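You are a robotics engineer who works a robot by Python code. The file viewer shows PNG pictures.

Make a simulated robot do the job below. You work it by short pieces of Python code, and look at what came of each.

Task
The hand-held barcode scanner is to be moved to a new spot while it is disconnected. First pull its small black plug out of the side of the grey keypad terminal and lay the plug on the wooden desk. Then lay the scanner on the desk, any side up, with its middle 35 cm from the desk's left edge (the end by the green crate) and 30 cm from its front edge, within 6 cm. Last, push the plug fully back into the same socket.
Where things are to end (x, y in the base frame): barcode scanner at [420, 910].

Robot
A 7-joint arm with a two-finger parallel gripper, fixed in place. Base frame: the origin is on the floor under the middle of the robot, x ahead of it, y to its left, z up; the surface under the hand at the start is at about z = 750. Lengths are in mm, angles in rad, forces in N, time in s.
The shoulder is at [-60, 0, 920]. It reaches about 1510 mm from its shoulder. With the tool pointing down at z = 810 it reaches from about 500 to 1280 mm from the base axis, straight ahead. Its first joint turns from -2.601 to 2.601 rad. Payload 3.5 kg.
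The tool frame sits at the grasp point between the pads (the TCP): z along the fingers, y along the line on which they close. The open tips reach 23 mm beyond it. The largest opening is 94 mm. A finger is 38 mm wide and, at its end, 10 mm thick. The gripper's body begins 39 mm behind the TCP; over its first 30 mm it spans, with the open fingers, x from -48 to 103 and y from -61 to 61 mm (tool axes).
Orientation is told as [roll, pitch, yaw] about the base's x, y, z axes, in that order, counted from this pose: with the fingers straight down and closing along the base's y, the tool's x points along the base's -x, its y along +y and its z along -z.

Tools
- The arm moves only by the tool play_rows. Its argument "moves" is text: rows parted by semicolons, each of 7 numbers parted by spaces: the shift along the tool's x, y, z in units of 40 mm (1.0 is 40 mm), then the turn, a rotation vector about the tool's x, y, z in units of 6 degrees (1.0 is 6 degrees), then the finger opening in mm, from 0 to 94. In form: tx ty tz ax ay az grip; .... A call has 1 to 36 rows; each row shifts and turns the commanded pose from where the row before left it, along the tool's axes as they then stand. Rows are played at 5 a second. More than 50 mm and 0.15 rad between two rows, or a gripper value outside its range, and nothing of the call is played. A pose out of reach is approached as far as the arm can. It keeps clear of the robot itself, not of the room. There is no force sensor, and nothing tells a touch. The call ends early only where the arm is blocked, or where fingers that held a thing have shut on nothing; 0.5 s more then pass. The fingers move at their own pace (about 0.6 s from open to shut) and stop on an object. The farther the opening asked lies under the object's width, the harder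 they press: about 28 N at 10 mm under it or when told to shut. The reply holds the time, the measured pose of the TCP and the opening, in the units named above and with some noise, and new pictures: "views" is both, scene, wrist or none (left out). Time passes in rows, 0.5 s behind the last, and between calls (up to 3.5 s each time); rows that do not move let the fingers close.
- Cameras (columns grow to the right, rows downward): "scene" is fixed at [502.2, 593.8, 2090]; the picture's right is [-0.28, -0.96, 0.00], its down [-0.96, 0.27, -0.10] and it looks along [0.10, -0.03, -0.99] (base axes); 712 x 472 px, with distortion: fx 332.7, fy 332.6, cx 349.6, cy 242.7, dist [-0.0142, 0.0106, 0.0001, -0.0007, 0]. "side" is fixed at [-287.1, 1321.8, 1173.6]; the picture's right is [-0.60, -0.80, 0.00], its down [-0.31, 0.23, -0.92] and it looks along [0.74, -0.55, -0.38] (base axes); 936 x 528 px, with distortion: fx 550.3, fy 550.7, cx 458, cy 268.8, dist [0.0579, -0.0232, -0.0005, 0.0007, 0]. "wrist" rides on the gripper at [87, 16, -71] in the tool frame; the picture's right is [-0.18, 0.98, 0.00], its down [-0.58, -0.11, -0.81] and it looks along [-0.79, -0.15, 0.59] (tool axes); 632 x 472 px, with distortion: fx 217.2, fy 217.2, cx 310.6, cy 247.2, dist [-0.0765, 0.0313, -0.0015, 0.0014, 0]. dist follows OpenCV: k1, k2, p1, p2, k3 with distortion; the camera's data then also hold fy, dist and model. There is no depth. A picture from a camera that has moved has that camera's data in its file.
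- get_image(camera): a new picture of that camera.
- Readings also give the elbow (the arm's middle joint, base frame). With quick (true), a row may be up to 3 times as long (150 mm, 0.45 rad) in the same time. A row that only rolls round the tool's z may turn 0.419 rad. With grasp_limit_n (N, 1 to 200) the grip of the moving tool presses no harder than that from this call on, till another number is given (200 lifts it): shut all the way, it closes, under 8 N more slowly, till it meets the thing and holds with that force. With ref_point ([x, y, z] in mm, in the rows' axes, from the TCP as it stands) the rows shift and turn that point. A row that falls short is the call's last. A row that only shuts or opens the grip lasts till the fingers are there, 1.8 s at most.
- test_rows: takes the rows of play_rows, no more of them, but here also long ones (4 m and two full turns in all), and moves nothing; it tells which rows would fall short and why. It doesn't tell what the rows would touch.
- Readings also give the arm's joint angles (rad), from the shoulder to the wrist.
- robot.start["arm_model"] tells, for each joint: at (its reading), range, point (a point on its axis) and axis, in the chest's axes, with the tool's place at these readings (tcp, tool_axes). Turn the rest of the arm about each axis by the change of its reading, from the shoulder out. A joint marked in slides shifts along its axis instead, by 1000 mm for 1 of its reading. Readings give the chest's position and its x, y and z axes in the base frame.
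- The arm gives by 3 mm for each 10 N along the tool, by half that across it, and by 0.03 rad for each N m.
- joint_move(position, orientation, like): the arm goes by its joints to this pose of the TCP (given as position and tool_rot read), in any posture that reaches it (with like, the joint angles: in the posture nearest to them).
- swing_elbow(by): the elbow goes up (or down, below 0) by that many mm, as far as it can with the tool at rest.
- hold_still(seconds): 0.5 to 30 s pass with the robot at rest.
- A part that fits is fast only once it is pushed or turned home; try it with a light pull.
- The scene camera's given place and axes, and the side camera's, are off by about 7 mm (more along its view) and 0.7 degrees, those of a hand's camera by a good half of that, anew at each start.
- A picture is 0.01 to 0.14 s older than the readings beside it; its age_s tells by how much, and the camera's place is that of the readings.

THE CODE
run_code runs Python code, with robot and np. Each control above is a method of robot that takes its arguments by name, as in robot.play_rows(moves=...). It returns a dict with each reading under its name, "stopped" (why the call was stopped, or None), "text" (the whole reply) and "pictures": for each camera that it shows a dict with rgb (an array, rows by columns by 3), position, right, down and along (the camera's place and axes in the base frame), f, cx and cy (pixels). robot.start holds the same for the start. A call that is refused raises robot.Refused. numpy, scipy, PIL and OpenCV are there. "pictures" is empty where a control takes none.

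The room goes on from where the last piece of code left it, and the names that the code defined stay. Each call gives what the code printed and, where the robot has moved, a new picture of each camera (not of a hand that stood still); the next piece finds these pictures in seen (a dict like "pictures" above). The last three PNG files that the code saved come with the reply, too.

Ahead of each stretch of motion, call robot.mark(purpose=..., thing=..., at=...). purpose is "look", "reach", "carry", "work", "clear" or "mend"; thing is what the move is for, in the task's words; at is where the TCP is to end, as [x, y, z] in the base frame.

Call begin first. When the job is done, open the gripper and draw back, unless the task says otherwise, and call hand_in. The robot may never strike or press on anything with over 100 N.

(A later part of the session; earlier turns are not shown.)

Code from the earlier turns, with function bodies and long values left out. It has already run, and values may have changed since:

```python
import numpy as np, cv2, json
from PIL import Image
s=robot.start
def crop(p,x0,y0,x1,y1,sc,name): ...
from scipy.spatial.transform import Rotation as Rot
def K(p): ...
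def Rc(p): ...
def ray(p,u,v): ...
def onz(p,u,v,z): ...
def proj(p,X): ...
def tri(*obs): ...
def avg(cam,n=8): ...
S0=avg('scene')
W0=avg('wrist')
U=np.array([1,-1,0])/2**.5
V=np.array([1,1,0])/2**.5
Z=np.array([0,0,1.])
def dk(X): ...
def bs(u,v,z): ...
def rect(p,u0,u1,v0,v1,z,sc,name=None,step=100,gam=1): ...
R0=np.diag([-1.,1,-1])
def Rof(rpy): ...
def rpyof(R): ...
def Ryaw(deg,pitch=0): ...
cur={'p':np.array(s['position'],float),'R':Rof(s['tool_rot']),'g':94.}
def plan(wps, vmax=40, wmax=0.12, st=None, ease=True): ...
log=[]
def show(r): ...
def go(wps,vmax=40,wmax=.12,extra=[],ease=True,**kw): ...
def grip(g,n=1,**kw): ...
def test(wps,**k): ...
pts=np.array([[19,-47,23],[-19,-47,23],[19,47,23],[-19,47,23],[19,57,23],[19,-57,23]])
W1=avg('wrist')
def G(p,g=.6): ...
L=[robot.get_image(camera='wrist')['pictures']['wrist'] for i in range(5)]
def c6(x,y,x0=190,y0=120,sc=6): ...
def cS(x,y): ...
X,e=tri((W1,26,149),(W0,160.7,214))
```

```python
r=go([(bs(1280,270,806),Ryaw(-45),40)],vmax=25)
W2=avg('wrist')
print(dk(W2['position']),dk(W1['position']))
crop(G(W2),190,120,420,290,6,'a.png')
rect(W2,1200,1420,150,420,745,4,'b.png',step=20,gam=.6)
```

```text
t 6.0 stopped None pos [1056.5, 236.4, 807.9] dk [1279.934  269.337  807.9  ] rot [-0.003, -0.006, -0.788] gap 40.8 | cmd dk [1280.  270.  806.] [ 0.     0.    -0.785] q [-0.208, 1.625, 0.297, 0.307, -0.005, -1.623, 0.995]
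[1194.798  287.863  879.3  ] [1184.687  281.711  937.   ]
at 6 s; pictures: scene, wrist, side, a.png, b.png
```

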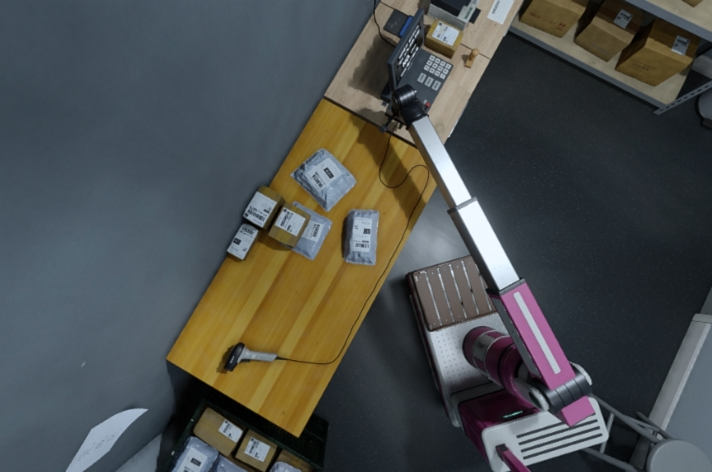

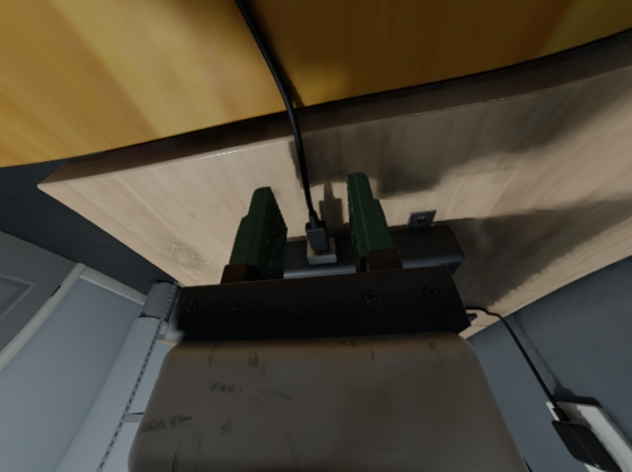

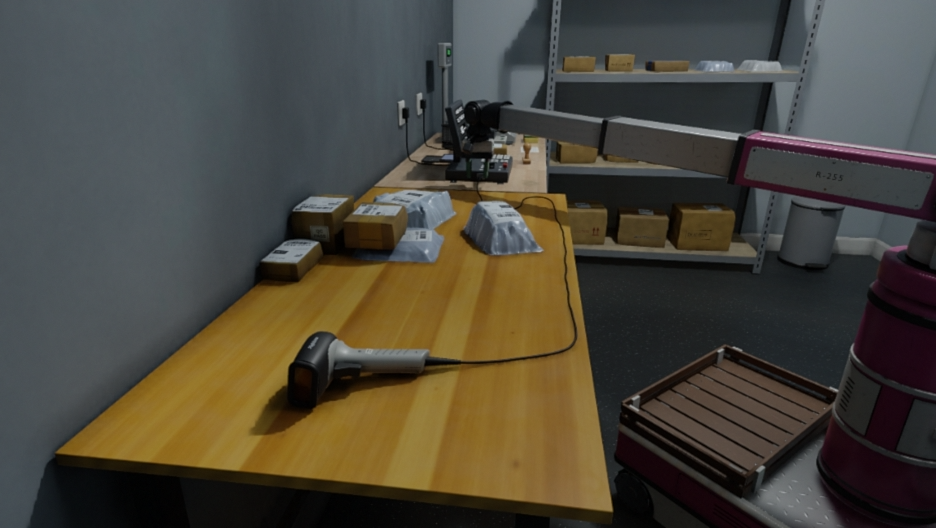

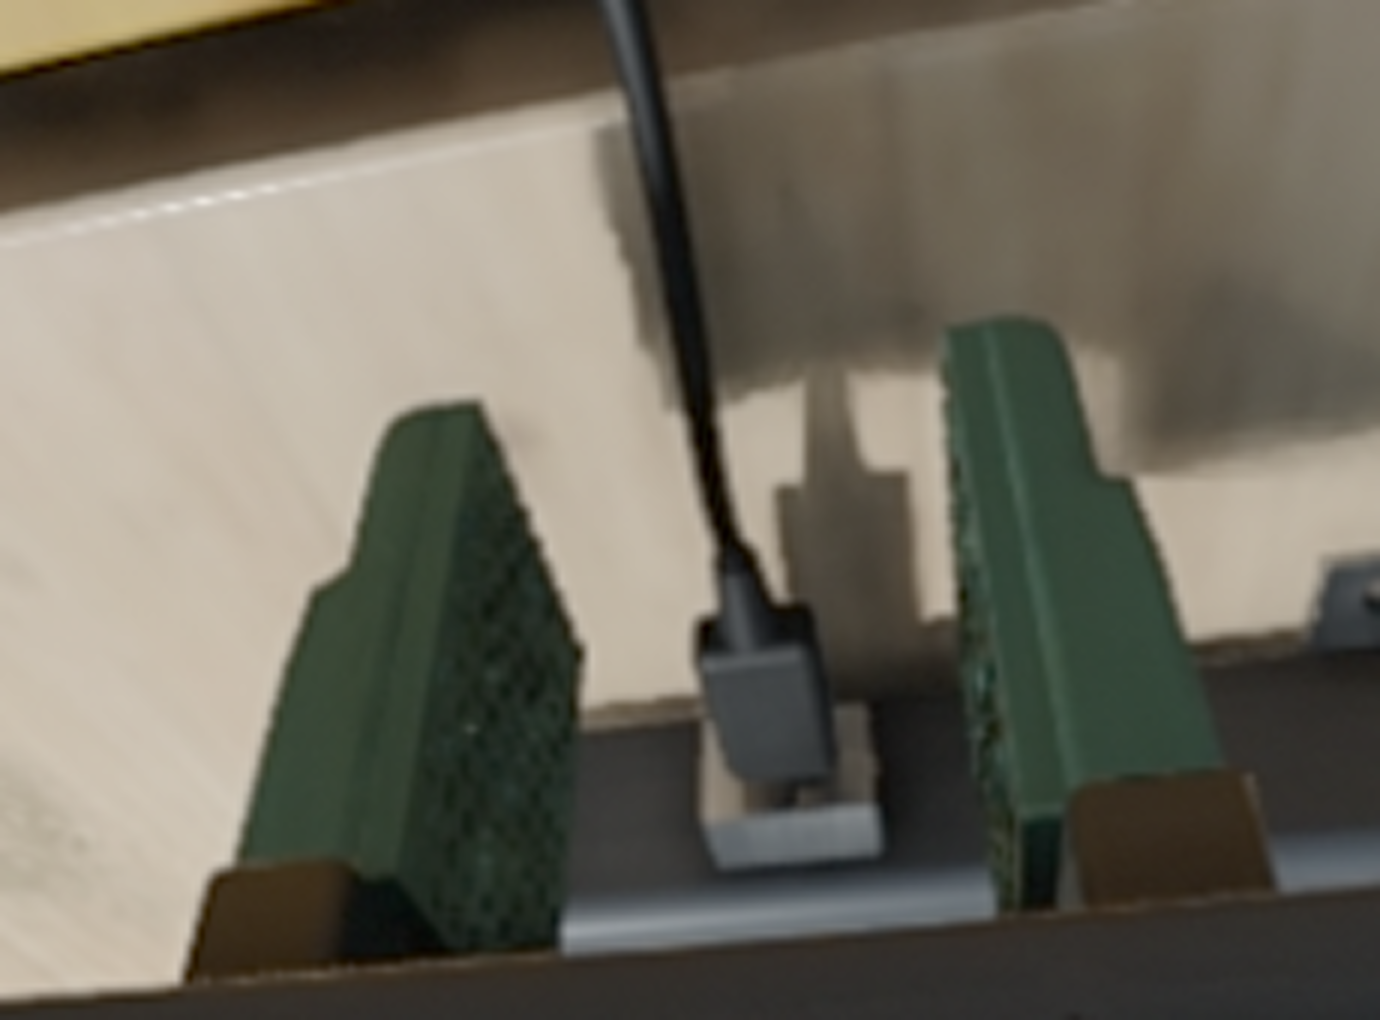

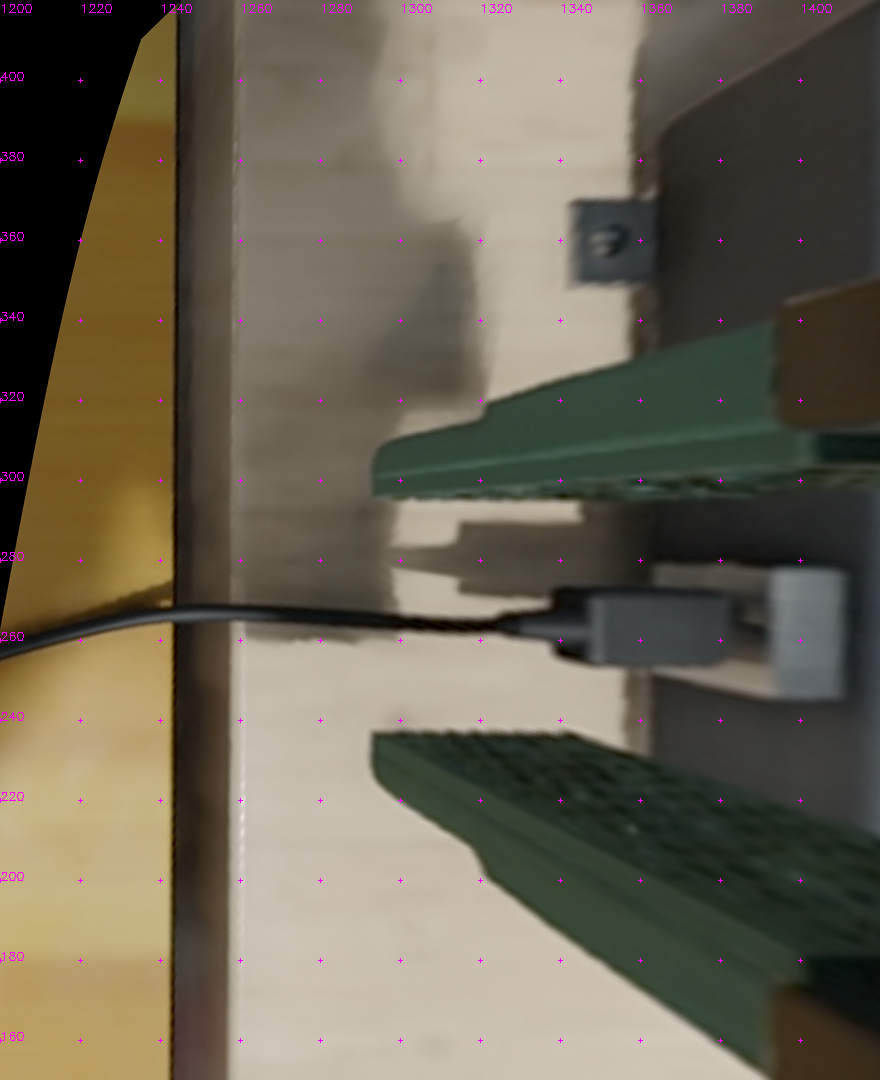

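```python
crop(G(W2,.5),292,200,352,275,14,'a.png')
a=np.hstack([cv2.resize(G(W1)[165:205,388:428],None,fx=14,fy=14,interpolation=cv2.INTER_CUBIC),cv2.resize(G(W2)[200:240,402:442],None,fx=14,fy=14,interpolation=cv2.INTER_CUBIC)])
b=np.hstack([cv2.resize(G(W1)[135:175,88:128],None,fx=14,fy=14,interpolation=cv2.INTER_CUBIC),cv2.resize(G(W2)[165:205,26:66],None,fx=14,fy=14,interpolation=cv2.INTER_CUBIC)])
Image.fromarray(np.vstack([a,b])).save('b.png')
am=s['arm_model']
def fk(r):
    q=r['joint angles'];p=np.array(am['tcp'],float);R=np.array(am['tool_axes'],float).T
    for i in range(6,-1,-1):
        d=q[i]-am['at'][i];ax=np.array(am['axis'][i]);ax/=np.linalg.norm(ax);pt=np.array(am['point'][i])
        if am['slides'][i]: p=p+ax*1000*d
        else:
            M=Rot.from_rotvec(ax*d).as_matrix();p=pt+M@(p-pt);R=M@R
    C=np.array(s['chest axes']).T
    return np.array([-60,0,920])+C@p,rpyof(C@R)
for r in [s]+log: print(r['position'],r['tool_rot'],fk(r),r['chest position'],r['chest axes'],r['elbow'])
```

```text
[610.8, 508.0, 1058.2] [0.001, 0.001, -0.001] (array([ 610.039,  506.438, 1059.691]), array([ 0.   , -0.   ,  0.002])) [-61.1, 0.7, 919.3] [[1.0, 0.0004, 0.0003], [-0.0004, 1.0, -0.001], [-0.0003, 0.001, 1.0]] [534.7, 450.7, 1195.8]
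[1046.5, 239.1, 866.0] [-0.003, -0.006, -0.788] (array([1047.608,  238.39 ,  868.569]), array([ 0.   , -0.004, -0.787])) [-60.8, 0.3, 919.3] [[1.0, 0.0, 0.0], [0.0, 1.0, -0.0006], [0.0, 0.0006, 1.0]] [950.7, 219.6, 1026.7]
[1056.5, 236.4, 807.9] [-0.003, -0.006, -0.788] (array([1058.275,  234.502,  810.949]), array([-0.001, -0.005, -0.787])) [-60.8, 0.3, 919.3] [[1.0, 0.0, 0.0], [0.0, 1.0, -0.0006], [0.0, 0.0006, 1.0]] [955.5, 214.7, 978.1]
at 6 s; pictures: a.png, b.png
```

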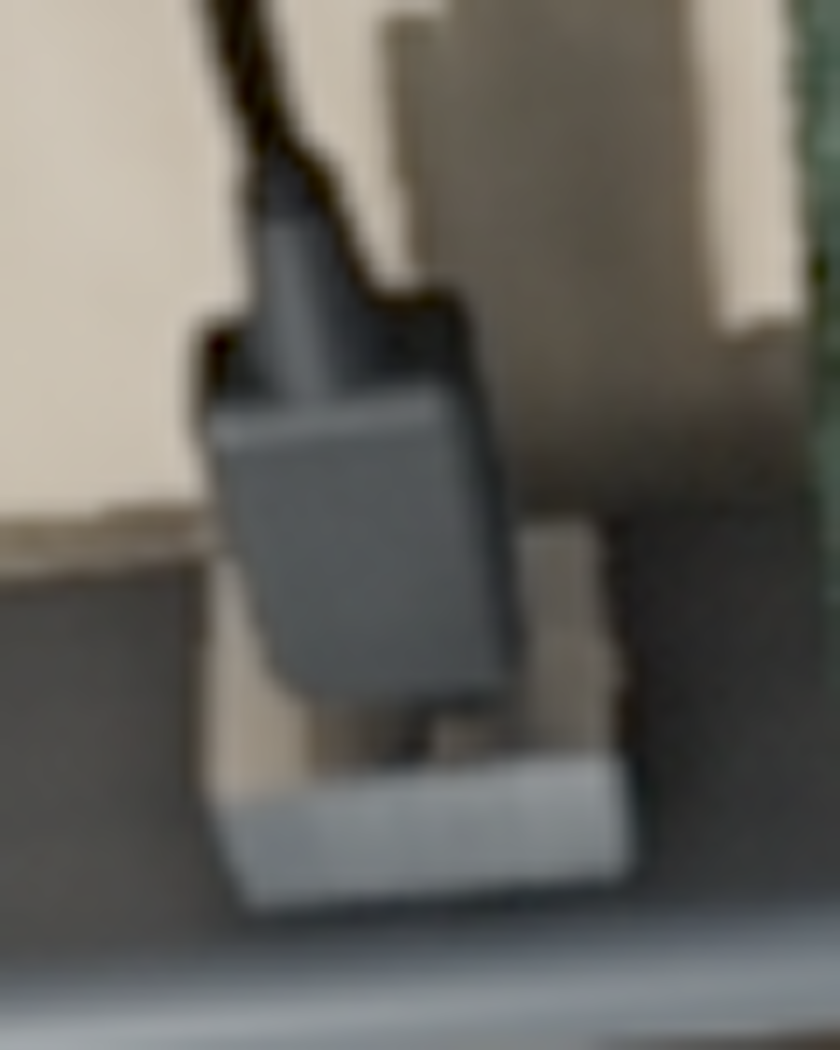

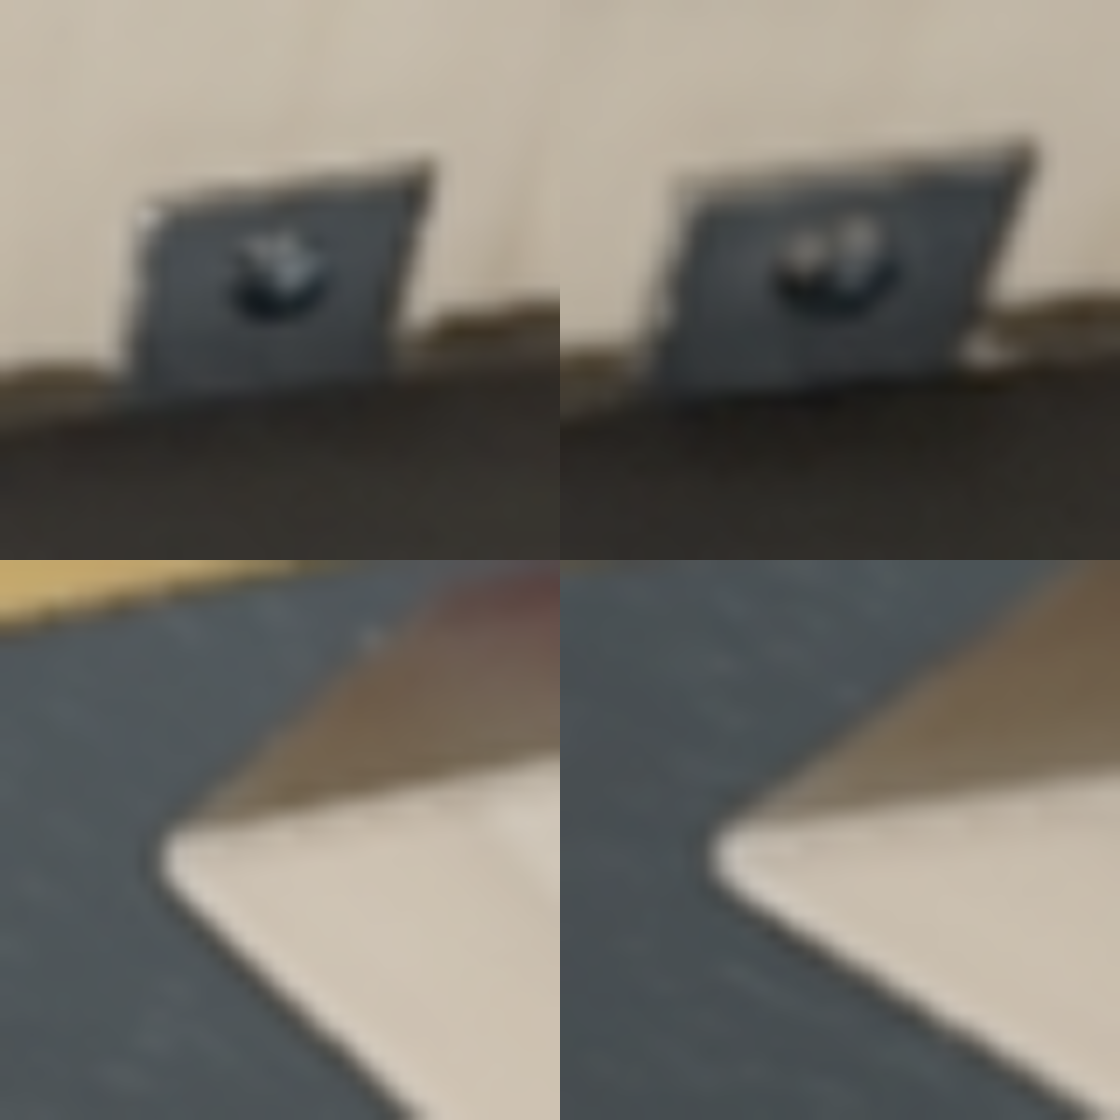

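```python
a1=lambda x,y:c6(x,y,295,160,14); a2=lambda x,y:c6(x,y,292,200,14)
M={'sTL':(a1(266,762),a2(212,805)),'sTR':(a1(600,714),a2(625,752)),'sBackL':(a1(288,886),a2(245,912)),'sBackR':(a1(612,842),a2(638,876)),'sBR':(a1(585,550),a2(598,515)),
'pTL':(a1(270,402),a2(210,418)),'pTR':(a1(465,368),a2(448,382)),'pBL':(a1(256,335),a2(196,325)),'pBR':(a1(478,308),a2(462,288)),'pFR':(a1(500,672),a2(505,688)),
'tabR':(c6(437,157,388,165,14),c6(1040-560,137,402,200,14)),'screw':(c6(278,275,388,165,14),c6(832-560,268,402,200,14)),
'corner':(c6(162,862-560,88,135,14),c6(712-560,857-560,26,165,14))}
for k,(a,b) in M.items():
    X,e=tri((W1,*a),(W2,*b));print(k,dk(X),e)
from scipy.optimize import least_squares
def sh(p,d): q=dict(p);q['position']=p['position']+d[0]*U+d[1]*V+d[2]*Z;return q
def res(x):
    q=sh(W2,x);o=[]
    for k,(a,b) in M.items():
        X,e=tri((W1,*a),(q,*b));o+=list((proj(W1,X)[0]-a)/.3)+list((proj(q,X)[0]-b)/.3)
    return np.r_[o,x/1.0]
x=least_squares(res,np.zeros(3),diff_step=None).x;print(x)
for k,(a,b) in M.items():
    X,e=tri((W1,*a),(sh(W2,x),*b));print(k,dk(X),e)
```

```text
sTL [1341.29   255.914  780.402] [0.8, 0.8]
sTR [1341.293  280.256  779.819] [0.9, 0.9]
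sBackL [1356.92   254.861  778.316] [0.8, 0.8]
sBackR [1354.311  279.908  780.236] [0.8, 0.8]
sBR [1341.99   280.078  761.634] [0.6, 0.6]
pTL [1314.751  261.032  773.566] [1.0, 1.0]
pTR [1313.657  274.09   774.221] [0.8, 0.8]
pBL [1313.574  260.372  767.827] [1.0, 1.0]
pBR [1314.626  275.084  766.854] [0.7, 0.7]
pFR [1341.232  273.438  774.355] [1.0, 1.0]
tabR [1333.182  364.489  753.245] [0.5, 0.5]
screw [1341.397  354.298  754.177] [0.4, 0.4]
corner [1258.716   50.136  740.864] [0.4, 0.4]
[-0.689 -1.483 -0.232]
sTL [1341.617  255.041  779.743] [0.0, 0.0]
sTR [1342.545  279.462  778.402] [0.1, 0.1]
sBackL [1357.355  253.977  777.618] [0.0, 0.0]
sBackR [1355.575  279.114  778.918] [0.0, 0.0]
sBR [1343.274  279.281  759.997] [0.2, 0.2]
pTL [1314.996  260.175  772.837] [0.1, 0.1]
pTR [1314.448  273.246  772.92 ] [0.0, 0.0]
pBL [1313.784  259.519  767.101] [0.2, 0.2]
pBR [1315.461  274.246  765.446] [0.1, 0.1]
pFR [1342.282  272.588  773.05 ] [0.2, 0.2]
tabR [1337.429  366.3    748.291] [0.0, 0.0]
screw [1345.401  355.548  749.757] [0.2, 0.2]
corner [1257.408   52.722  743.038] [0.0, 0.0]
at 6 s; pictures: none, as the robot has not moved
```

```python
robot.mark(purpose='reach',thing='small black plug',at=[float(x) for x in bs(1318,268,787)])
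r=go([(bs(1318,268.5,786),Ryaw(-45),32)],vmax=16)
W3=avg('wrist')
print(dk(W3['position']))
crop(G(W3,.5),240,150,390,270,8,'a.png')
crop(G(W3,.5),280,180,340,255,14,'b.png')
```

```text
t 7.3 stopped None pos [1081.4, 207.5, 790.0] dk [1317.976  266.509  790.   ] rot [0.005, -0.002, -0.788] gap 32.8 | cmd dk [1318.   268.5  786. ] [ 0.     0.    -0.785] q [-0.178, 1.606, 0.305, 0.316, 0.002, -1.6, 0.965]
[1233.265  284.893  859.5  ]
at 7 s; pictures: scene, wrist, side, a.png, b.png
```

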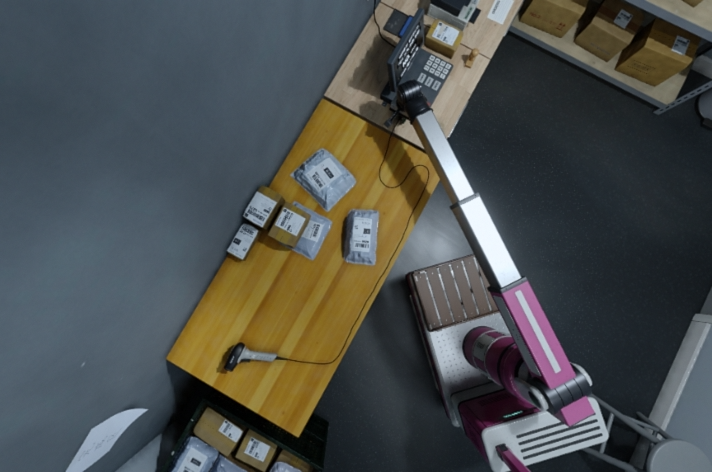

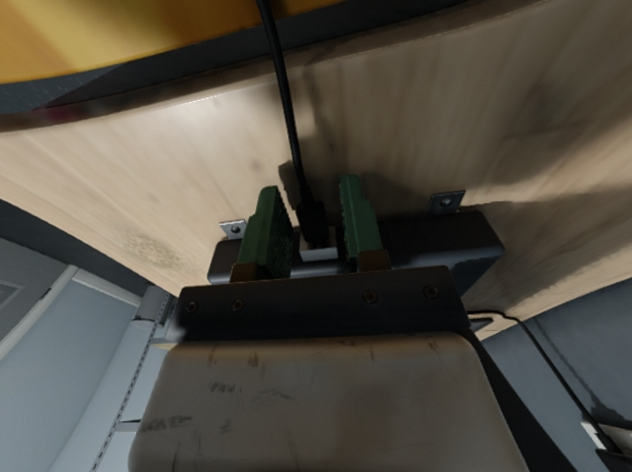

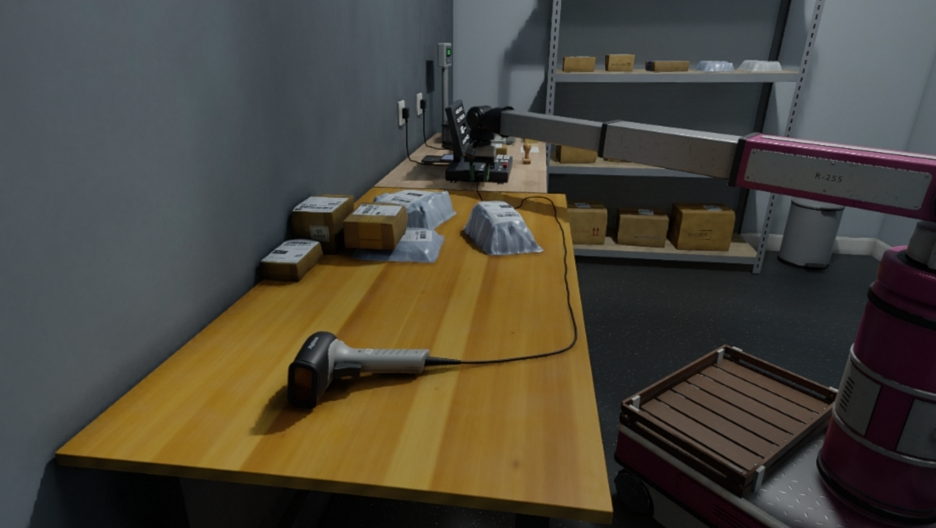

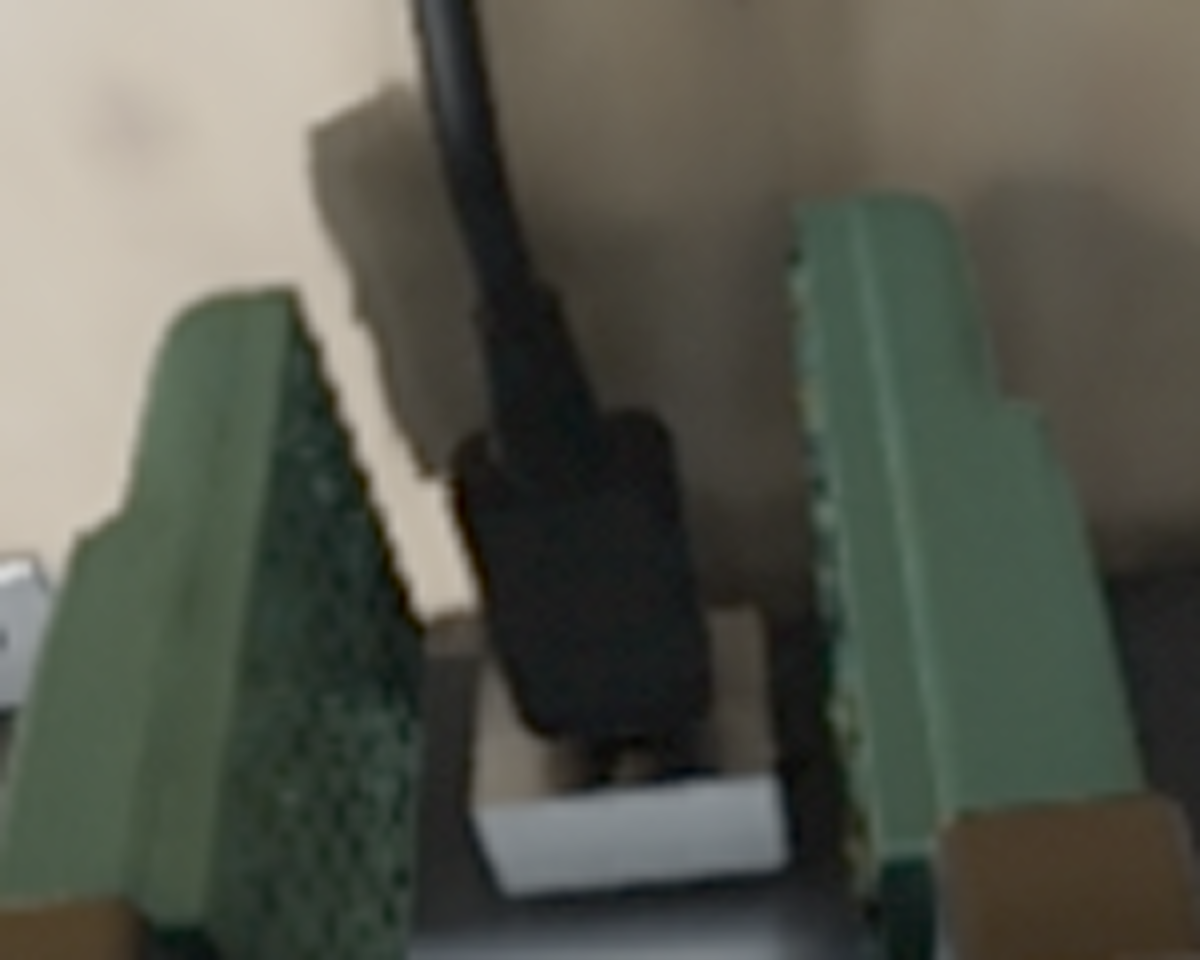

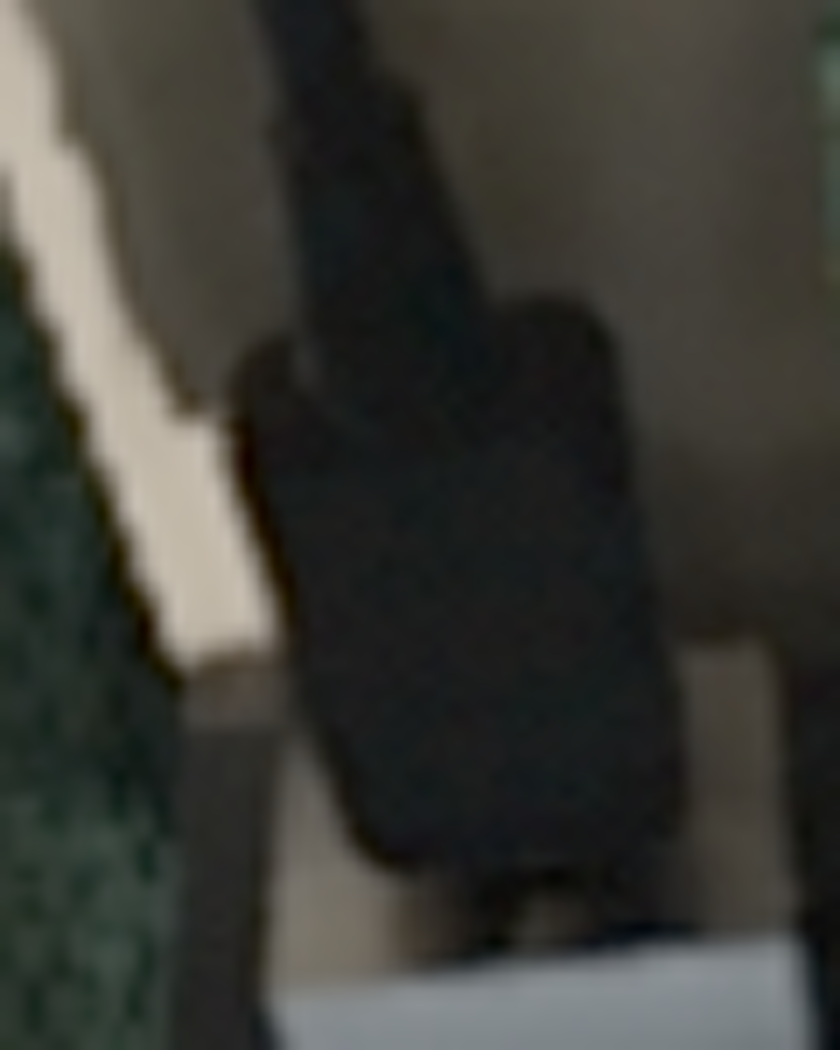

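```python
a3=lambda x,y:c6(x,y,240,150,8)
OBS={k:{'W1':a,'W2':b} for k,(a,b) in M.items()}
for k,v in {'sTL':a3(472,810),'sTR':a3(780,774),'sBackL':a3(503,897),'sBackR':a3(793,867),'sBR':a3(762,606),'pBL':a3(450,440),'pBR':a3(668,403)}.items(): OBS[k]['W3']=v
crop(G(W3),420,180,480,225,14,'a.png')
CAM={'W1':W1,'W2':W2,'W3':W3}
def adj(p,x):
    q=dict(p);q['position']=p['position']+x[0]*U+x[1]*V+x[2]*Z
    Mx=Rot.from_rotvec(x[3:6]).as_matrix()
    for k in ['right','down','along']: q[k]=Mx@p[k]
    return q
def ba(names,sp=1.,sr=.002):
    def res(x):
        C={n:adj(CAM[n],x[6*i:6*i+6]*[1,1,1,.001,.001,.001]) for i,n in enumerate(names)};o=[]
        for k,ob in OBS.items():
            ob={n:a for n,a in ob.items() if n in C}
            if len(ob)<2: continue
            X,e=tri(*[(C[n],*a) for n,a in ob.items()])
            for n,a in ob.items(): o+=list((proj(C[n],X)[0]-a)/.3)
        return np.r_[o,x/np.tile([sp]*3+[sr*1000]*3,len(names))]
    x=least_squares(res,np.zeros(6*len(names)),diff_step=None).x;print(x.reshape(-1,6))
    C={n:adj(CAM[n],x[6*i:6*i+6]*[1,1,1,.001,.001,.001]) for i,n in enumerate(names)};PT={}
    for k,ob in OBS.items():
        ob={n:a for n,a in ob.items() if n in C}
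        if len(ob)<2: continue
        X,e=tri(*[(C[n],*a) for n,a in ob.items()]);PT[k]=X;print(k,dk(X),e)
    return C,PT
C,PT=ba(['W1','W2','W3'])
Rct=Rot.from_matrix(np.array([[-0.183,0.983,0.0],[-0.582,-0.108,-0.806],[-0.792,-0.148,0.592]])).as_matrix()
TC=dict(W0);TC.update(position=np.array([87,16,-71.]),right=Rct[0],down=Rct[1],along=Rct[2])
def intool(p,X): return TC['position']+Rct.T@(Rc(p)@(X-p['position']))
for k in PT: print(k,intool(C['W3'],PT[k]))
for n,a in [('L94',(226.6,194.1)),('R94',(399.6,167.6)),('Lf94',(250.1,234.1)),('L40',c6(480,401)),('R40',c6(945,330)),('Lf40',c6(583,655)),('L32',a3(297,287)),('R32',a3(797,208)),('Lf32',a3(425,630))]: print(n,onz(TC,*a,23))
```

```text
[[ 0.479  1.118  0.16   0.156 -0.745 -0.692]
 [-0.296 -0.422  0.098  0.117 -0.25   0.114]
 [-0.183 -0.696 -0.258 -0.172  0.652  0.72 ]]
sTL [1342.146  256.087  779.858] [0.1, 0.1, 0.2]
sTR [1342.809  280.508  778.925] [0.1, 0.2, 0.2]
sBackL [1357.646  255.087  778.029] [0.0, 0.0, 0.0]
sBackR [1356.194  280.234  779.068] [0.1, 0.1, 0.1]
sBR [1343.573  280.318  760.585] [0.3, 0.2, 0.2]
pTL [1315.408  261.303  773.176] [0.1, 0.1]
pTR [1314.931  274.361  773.195] [0.0, 0.0]
pBL [1314.177  260.635  767.593] [0.2, 0.2, 0.2]
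pBR [1316.02   275.543  765.499] [0.1, 0.4, 0.4]
pFR [1342.738  273.697  773.355] [0.2, 0.2]
tabR [1338.249  367.596  748.29 ] [0.0, 0.0]
screw [1346.216  356.81   749.774] [0.2, 0.2]
corner [1257.505   54.961  743.972] [0.0, 0.0]
sTL [-22.042 -11.999   8.477]
sTR [-22.631  12.421   9.476]
sBackL [-37.542 -12.958  10.327]
sBackR [-36.018  12.187   9.352]
sBR [-23.371  12.184  27.818]
pTL [ 4.721 -6.88  15.133]
pTR [ 5.236  6.177 15.148]
pBL [ 5.957 -7.566 20.713]
pBR [ 4.161  7.341 22.85 ]
pFR [-22.573   5.595  15.028]
tabR [-17.772  99.412  40.337]
screw [-25.773  88.654  38.835]
corner [  62.052 -213.465   43.708]
L94 [ 18.623 -44.241  23.   ]
R94 [18.392 47.863 23.   ]
Lf94 [-16.513 -45.174  23.   ]
L40 [ 18.928 -18.951  23.   ]
R40 [18.756 21.995 23.   ]
Lf40 [-15.836 -19.11   23.   ]
L32 [ 18.815 -15.03   23.   ]
R32 [18.877 18.014 23.   ]
Lf32 [-16.135 -15.167  23.   ]
at 7 s; pictures: a.png
```

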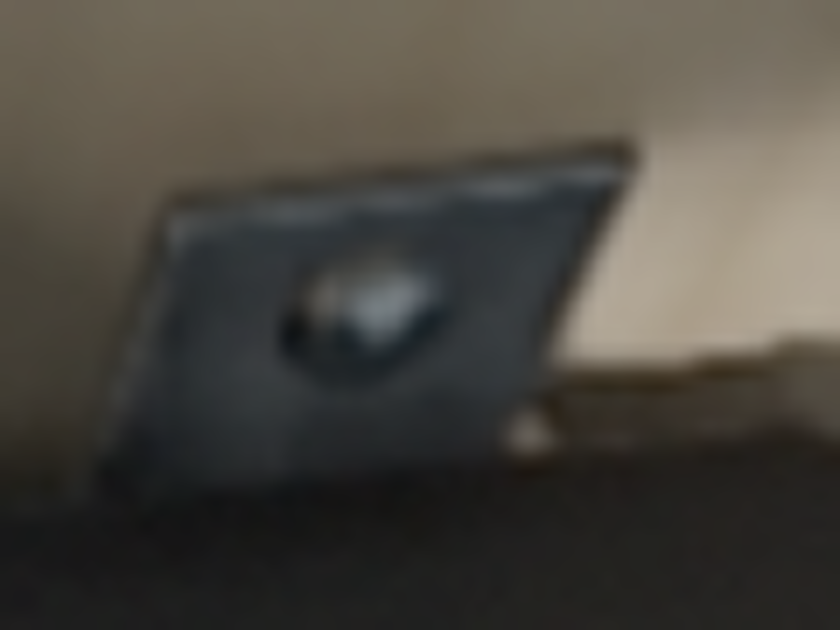

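```python
OBS['tabR']['W3']=c6(640,140,420,180,14);OBS['screw']['W3']=c6(362,315,420,180,14)
C,PT=ba(['W1','W2','W3'])
for k in PT: print(k,intool(C['W3'],PT[k]))
r=go([(bs(1318,267.0,784.5),Ryaw(-45),26)],vmax=16,extra=['0 0 0 0 0 0 0','0 0 0 0 0 0 0'])
W4=avg('wrist')
print(dk(W4['position']))
crop(G(W4,.5),240,150,390,270,8,'a.png')
```

```text
[[ 0.499  1.064  0.268  0.235 -1.383 -1.121]
 [-0.206 -0.354 -0.114 -0.224  0.105 -0.088]
 [-0.293 -0.71  -0.154  0.082  0.938  1.351]]
sTL [1343.161  255.87   779.063] [0.1, 0.1, 0.2]
sTR [1344.008  280.471  777.981] [0.1, 0.2, 0.1]
sBackL [1358.755  254.868  777.236] [0.0, 0.0, 0.1]
sBackR [1357.425  280.197  778.187] [0.1, 0.0, 0.1]
sBR [1344.883  280.275  759.38 ] [0.3, 0.2, 0.2]
pTL [1316.358  261.119  772.218] [0.1, 0.1]
pTR [1315.932  274.264  772.185] [0.1, 0.1]
pBL [1314.988  260.45   766.697] [0.1, 0.2, 0.1]
pBR [1316.965  275.463  764.452] [0.2, 0.4, 0.5]
pFR [1343.953  273.586  772.341] [0.2, 0.2]
tabR [1340.365  368.63   746.201] [0.1, 0.1, 0.1]
screw [1348.315  357.662  747.746] [0.2, 0.1, 0.1]
corner [1257.638   54.577  743.656] [0.0, 0.0]
sTL [-23.179 -12.269   9.336]
sTR [-23.967  12.33   10.483]
sBackL [-38.774 -13.239  11.178]
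sBackR [-37.385  12.089  10.291]
sBR [-24.825  12.088  29.086]
pTL [ 3.643 -7.1   16.165]
pTR [ 4.1    6.043 16.232]
pBL [ 5.017 -7.787 21.683]
pBR [ 3.078  7.224 23.971]
pFR [-23.923   5.431  16.105]
tabR [-20.088 100.395  42.492]
screw [-28.066  89.451  40.927]
corner [  61.909 -213.849   44.123]
t 8.2 stopped None pos [1081.1, 206.3, 788.5] dk [1318.613  265.448  788.5  ] rot [0.003, -0.001, -0.789] gap 16.3 | cmd dk [1318.   267.   784.5] [ 0.     0.    -0.785] q [-0.178, 1.606, 0.305, 0.314, 0.0, -1.6, 0.967]
[1232.063  283.126  859.9  ]
at 8 s; pictures: scene, wrist, side, a.png
```

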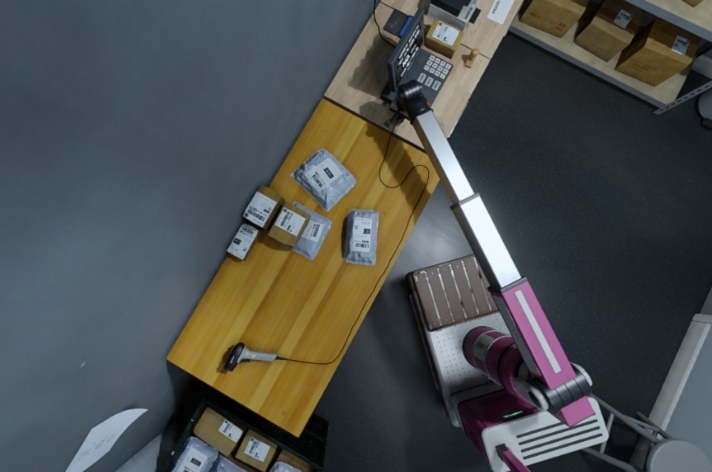

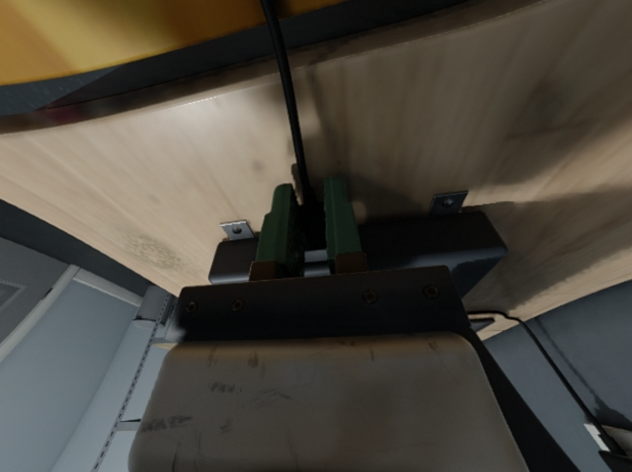

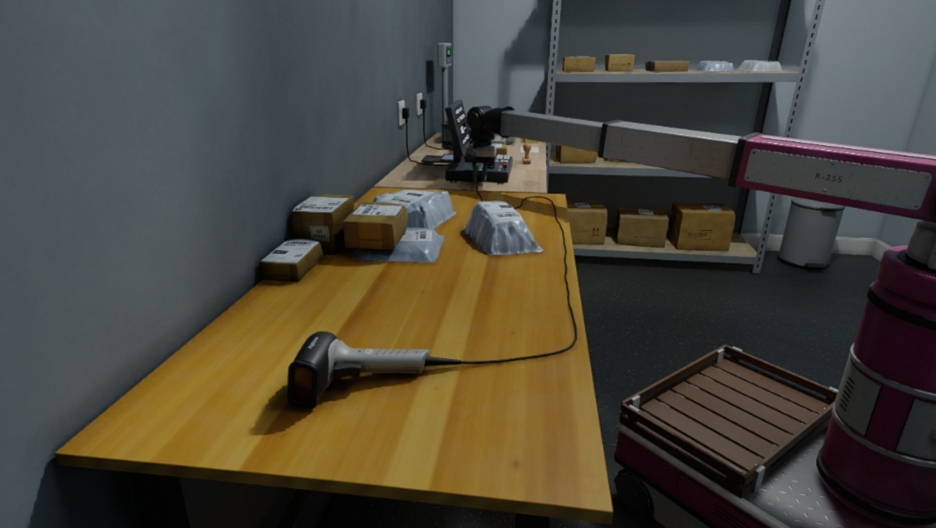

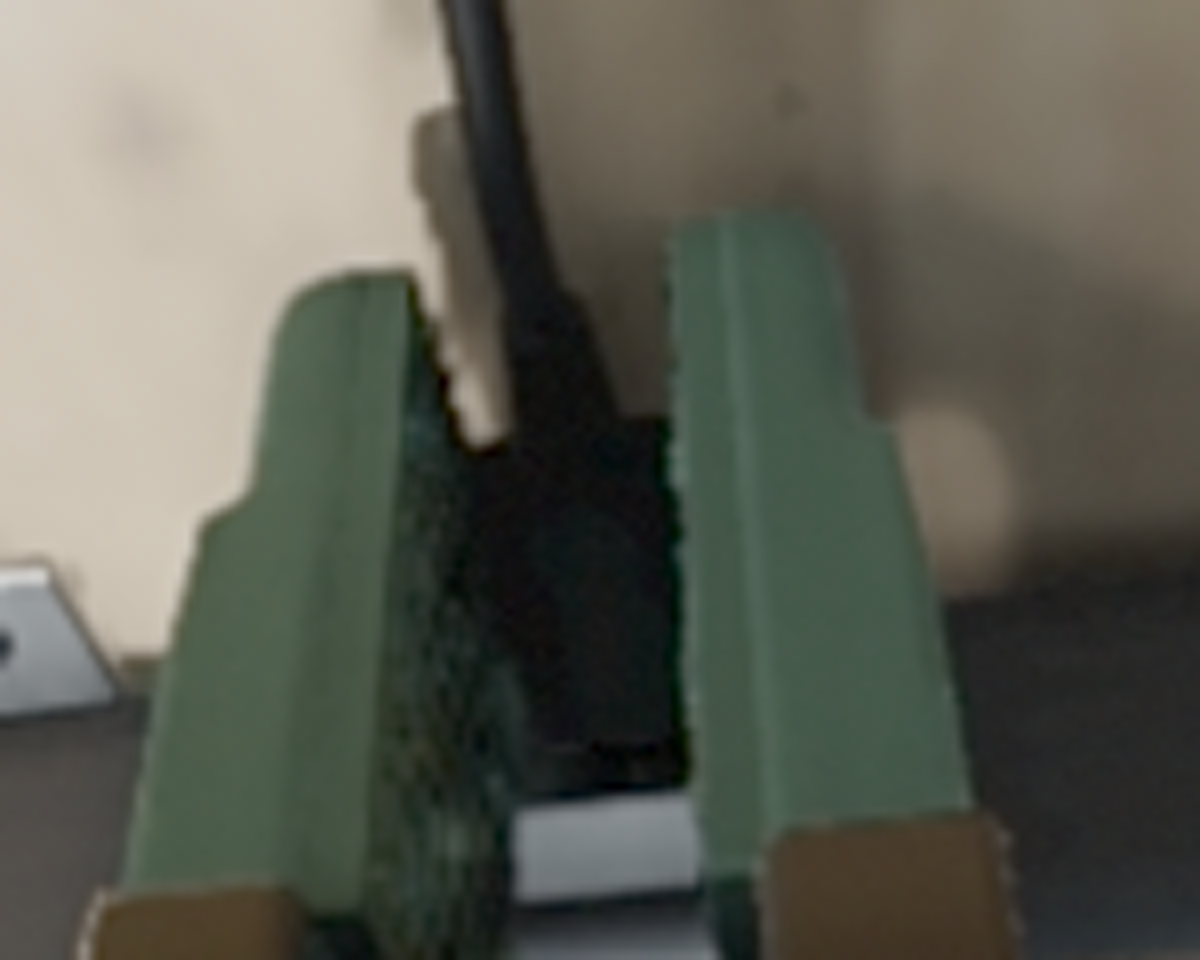

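```python
robot.mark(purpose='work',thing='small black plug',at=[float(x) for x in bs(1288,266,788)])
r=go([(bs(1288,267.0,785),Ryaw(-45),0)],vmax=6)
W5=avg('wrist',16)
print(dk(W5['position']))
crop(G(W5,.45),240,150,390,280,8,'a.png')
```

```text
t 10.3 stopped None pos [1060.9, 227.4, 786.8] dk [1289.409  266.084  786.8  ] rot [0.005, -0.001, -0.787] gap 16.3 | cmd dk [1288.  267.  785.] [ 0.     0.    -0.785] q [-0.201, 1.606, 0.297, 0.307, 0.002, -1.6, 0.986]
[1202.082  284.54   858.9  ]
at 10 s; pictures: scene, wrist, side, a.png
```

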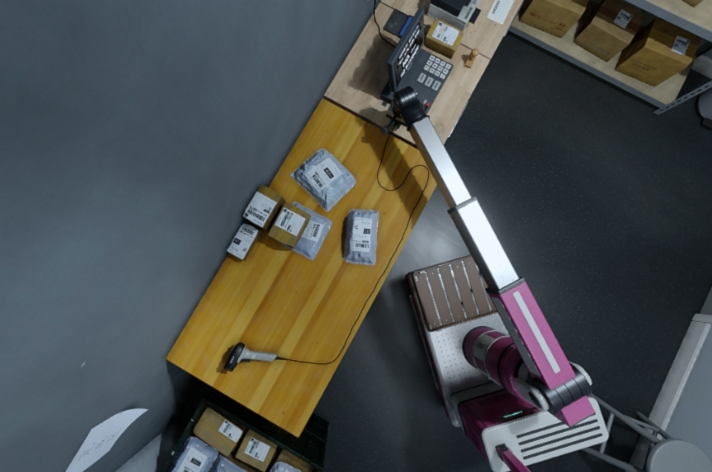

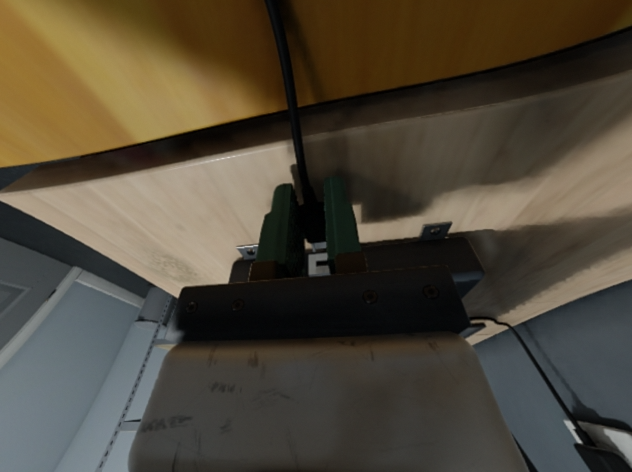

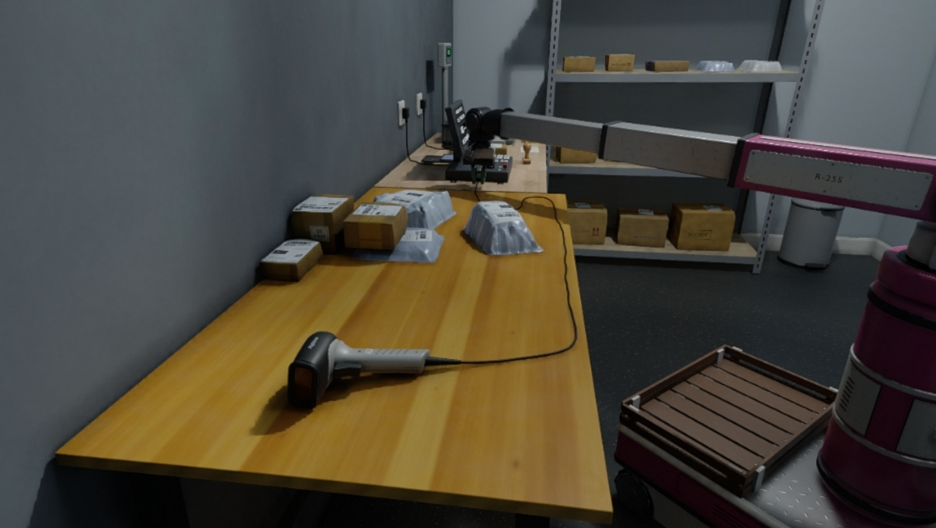

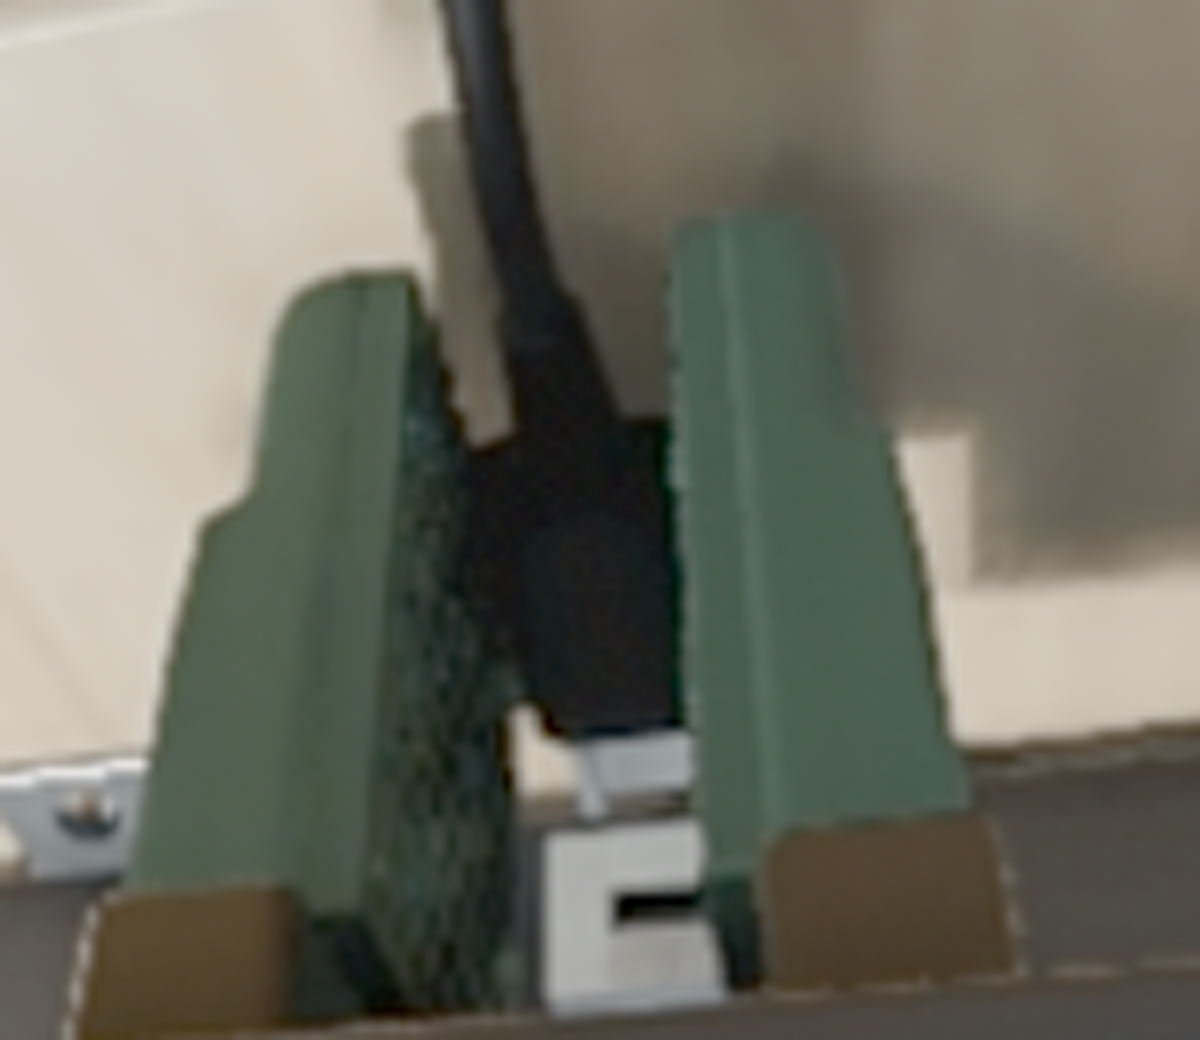

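```python
crop(G(W5,.55),298,232,342,280,22,'a.png')
S5=avg('scene',6);D5=avg('side',6)
rect(S5,600,1500,-50,600,745,1.5,'b.png',step=50)
rect(W5,1180,1400,100,420,746,3.5,'c.png',step=20,gam=.6)
```

```text
at 10 s; pictures: a.png, b.png, c.png
```

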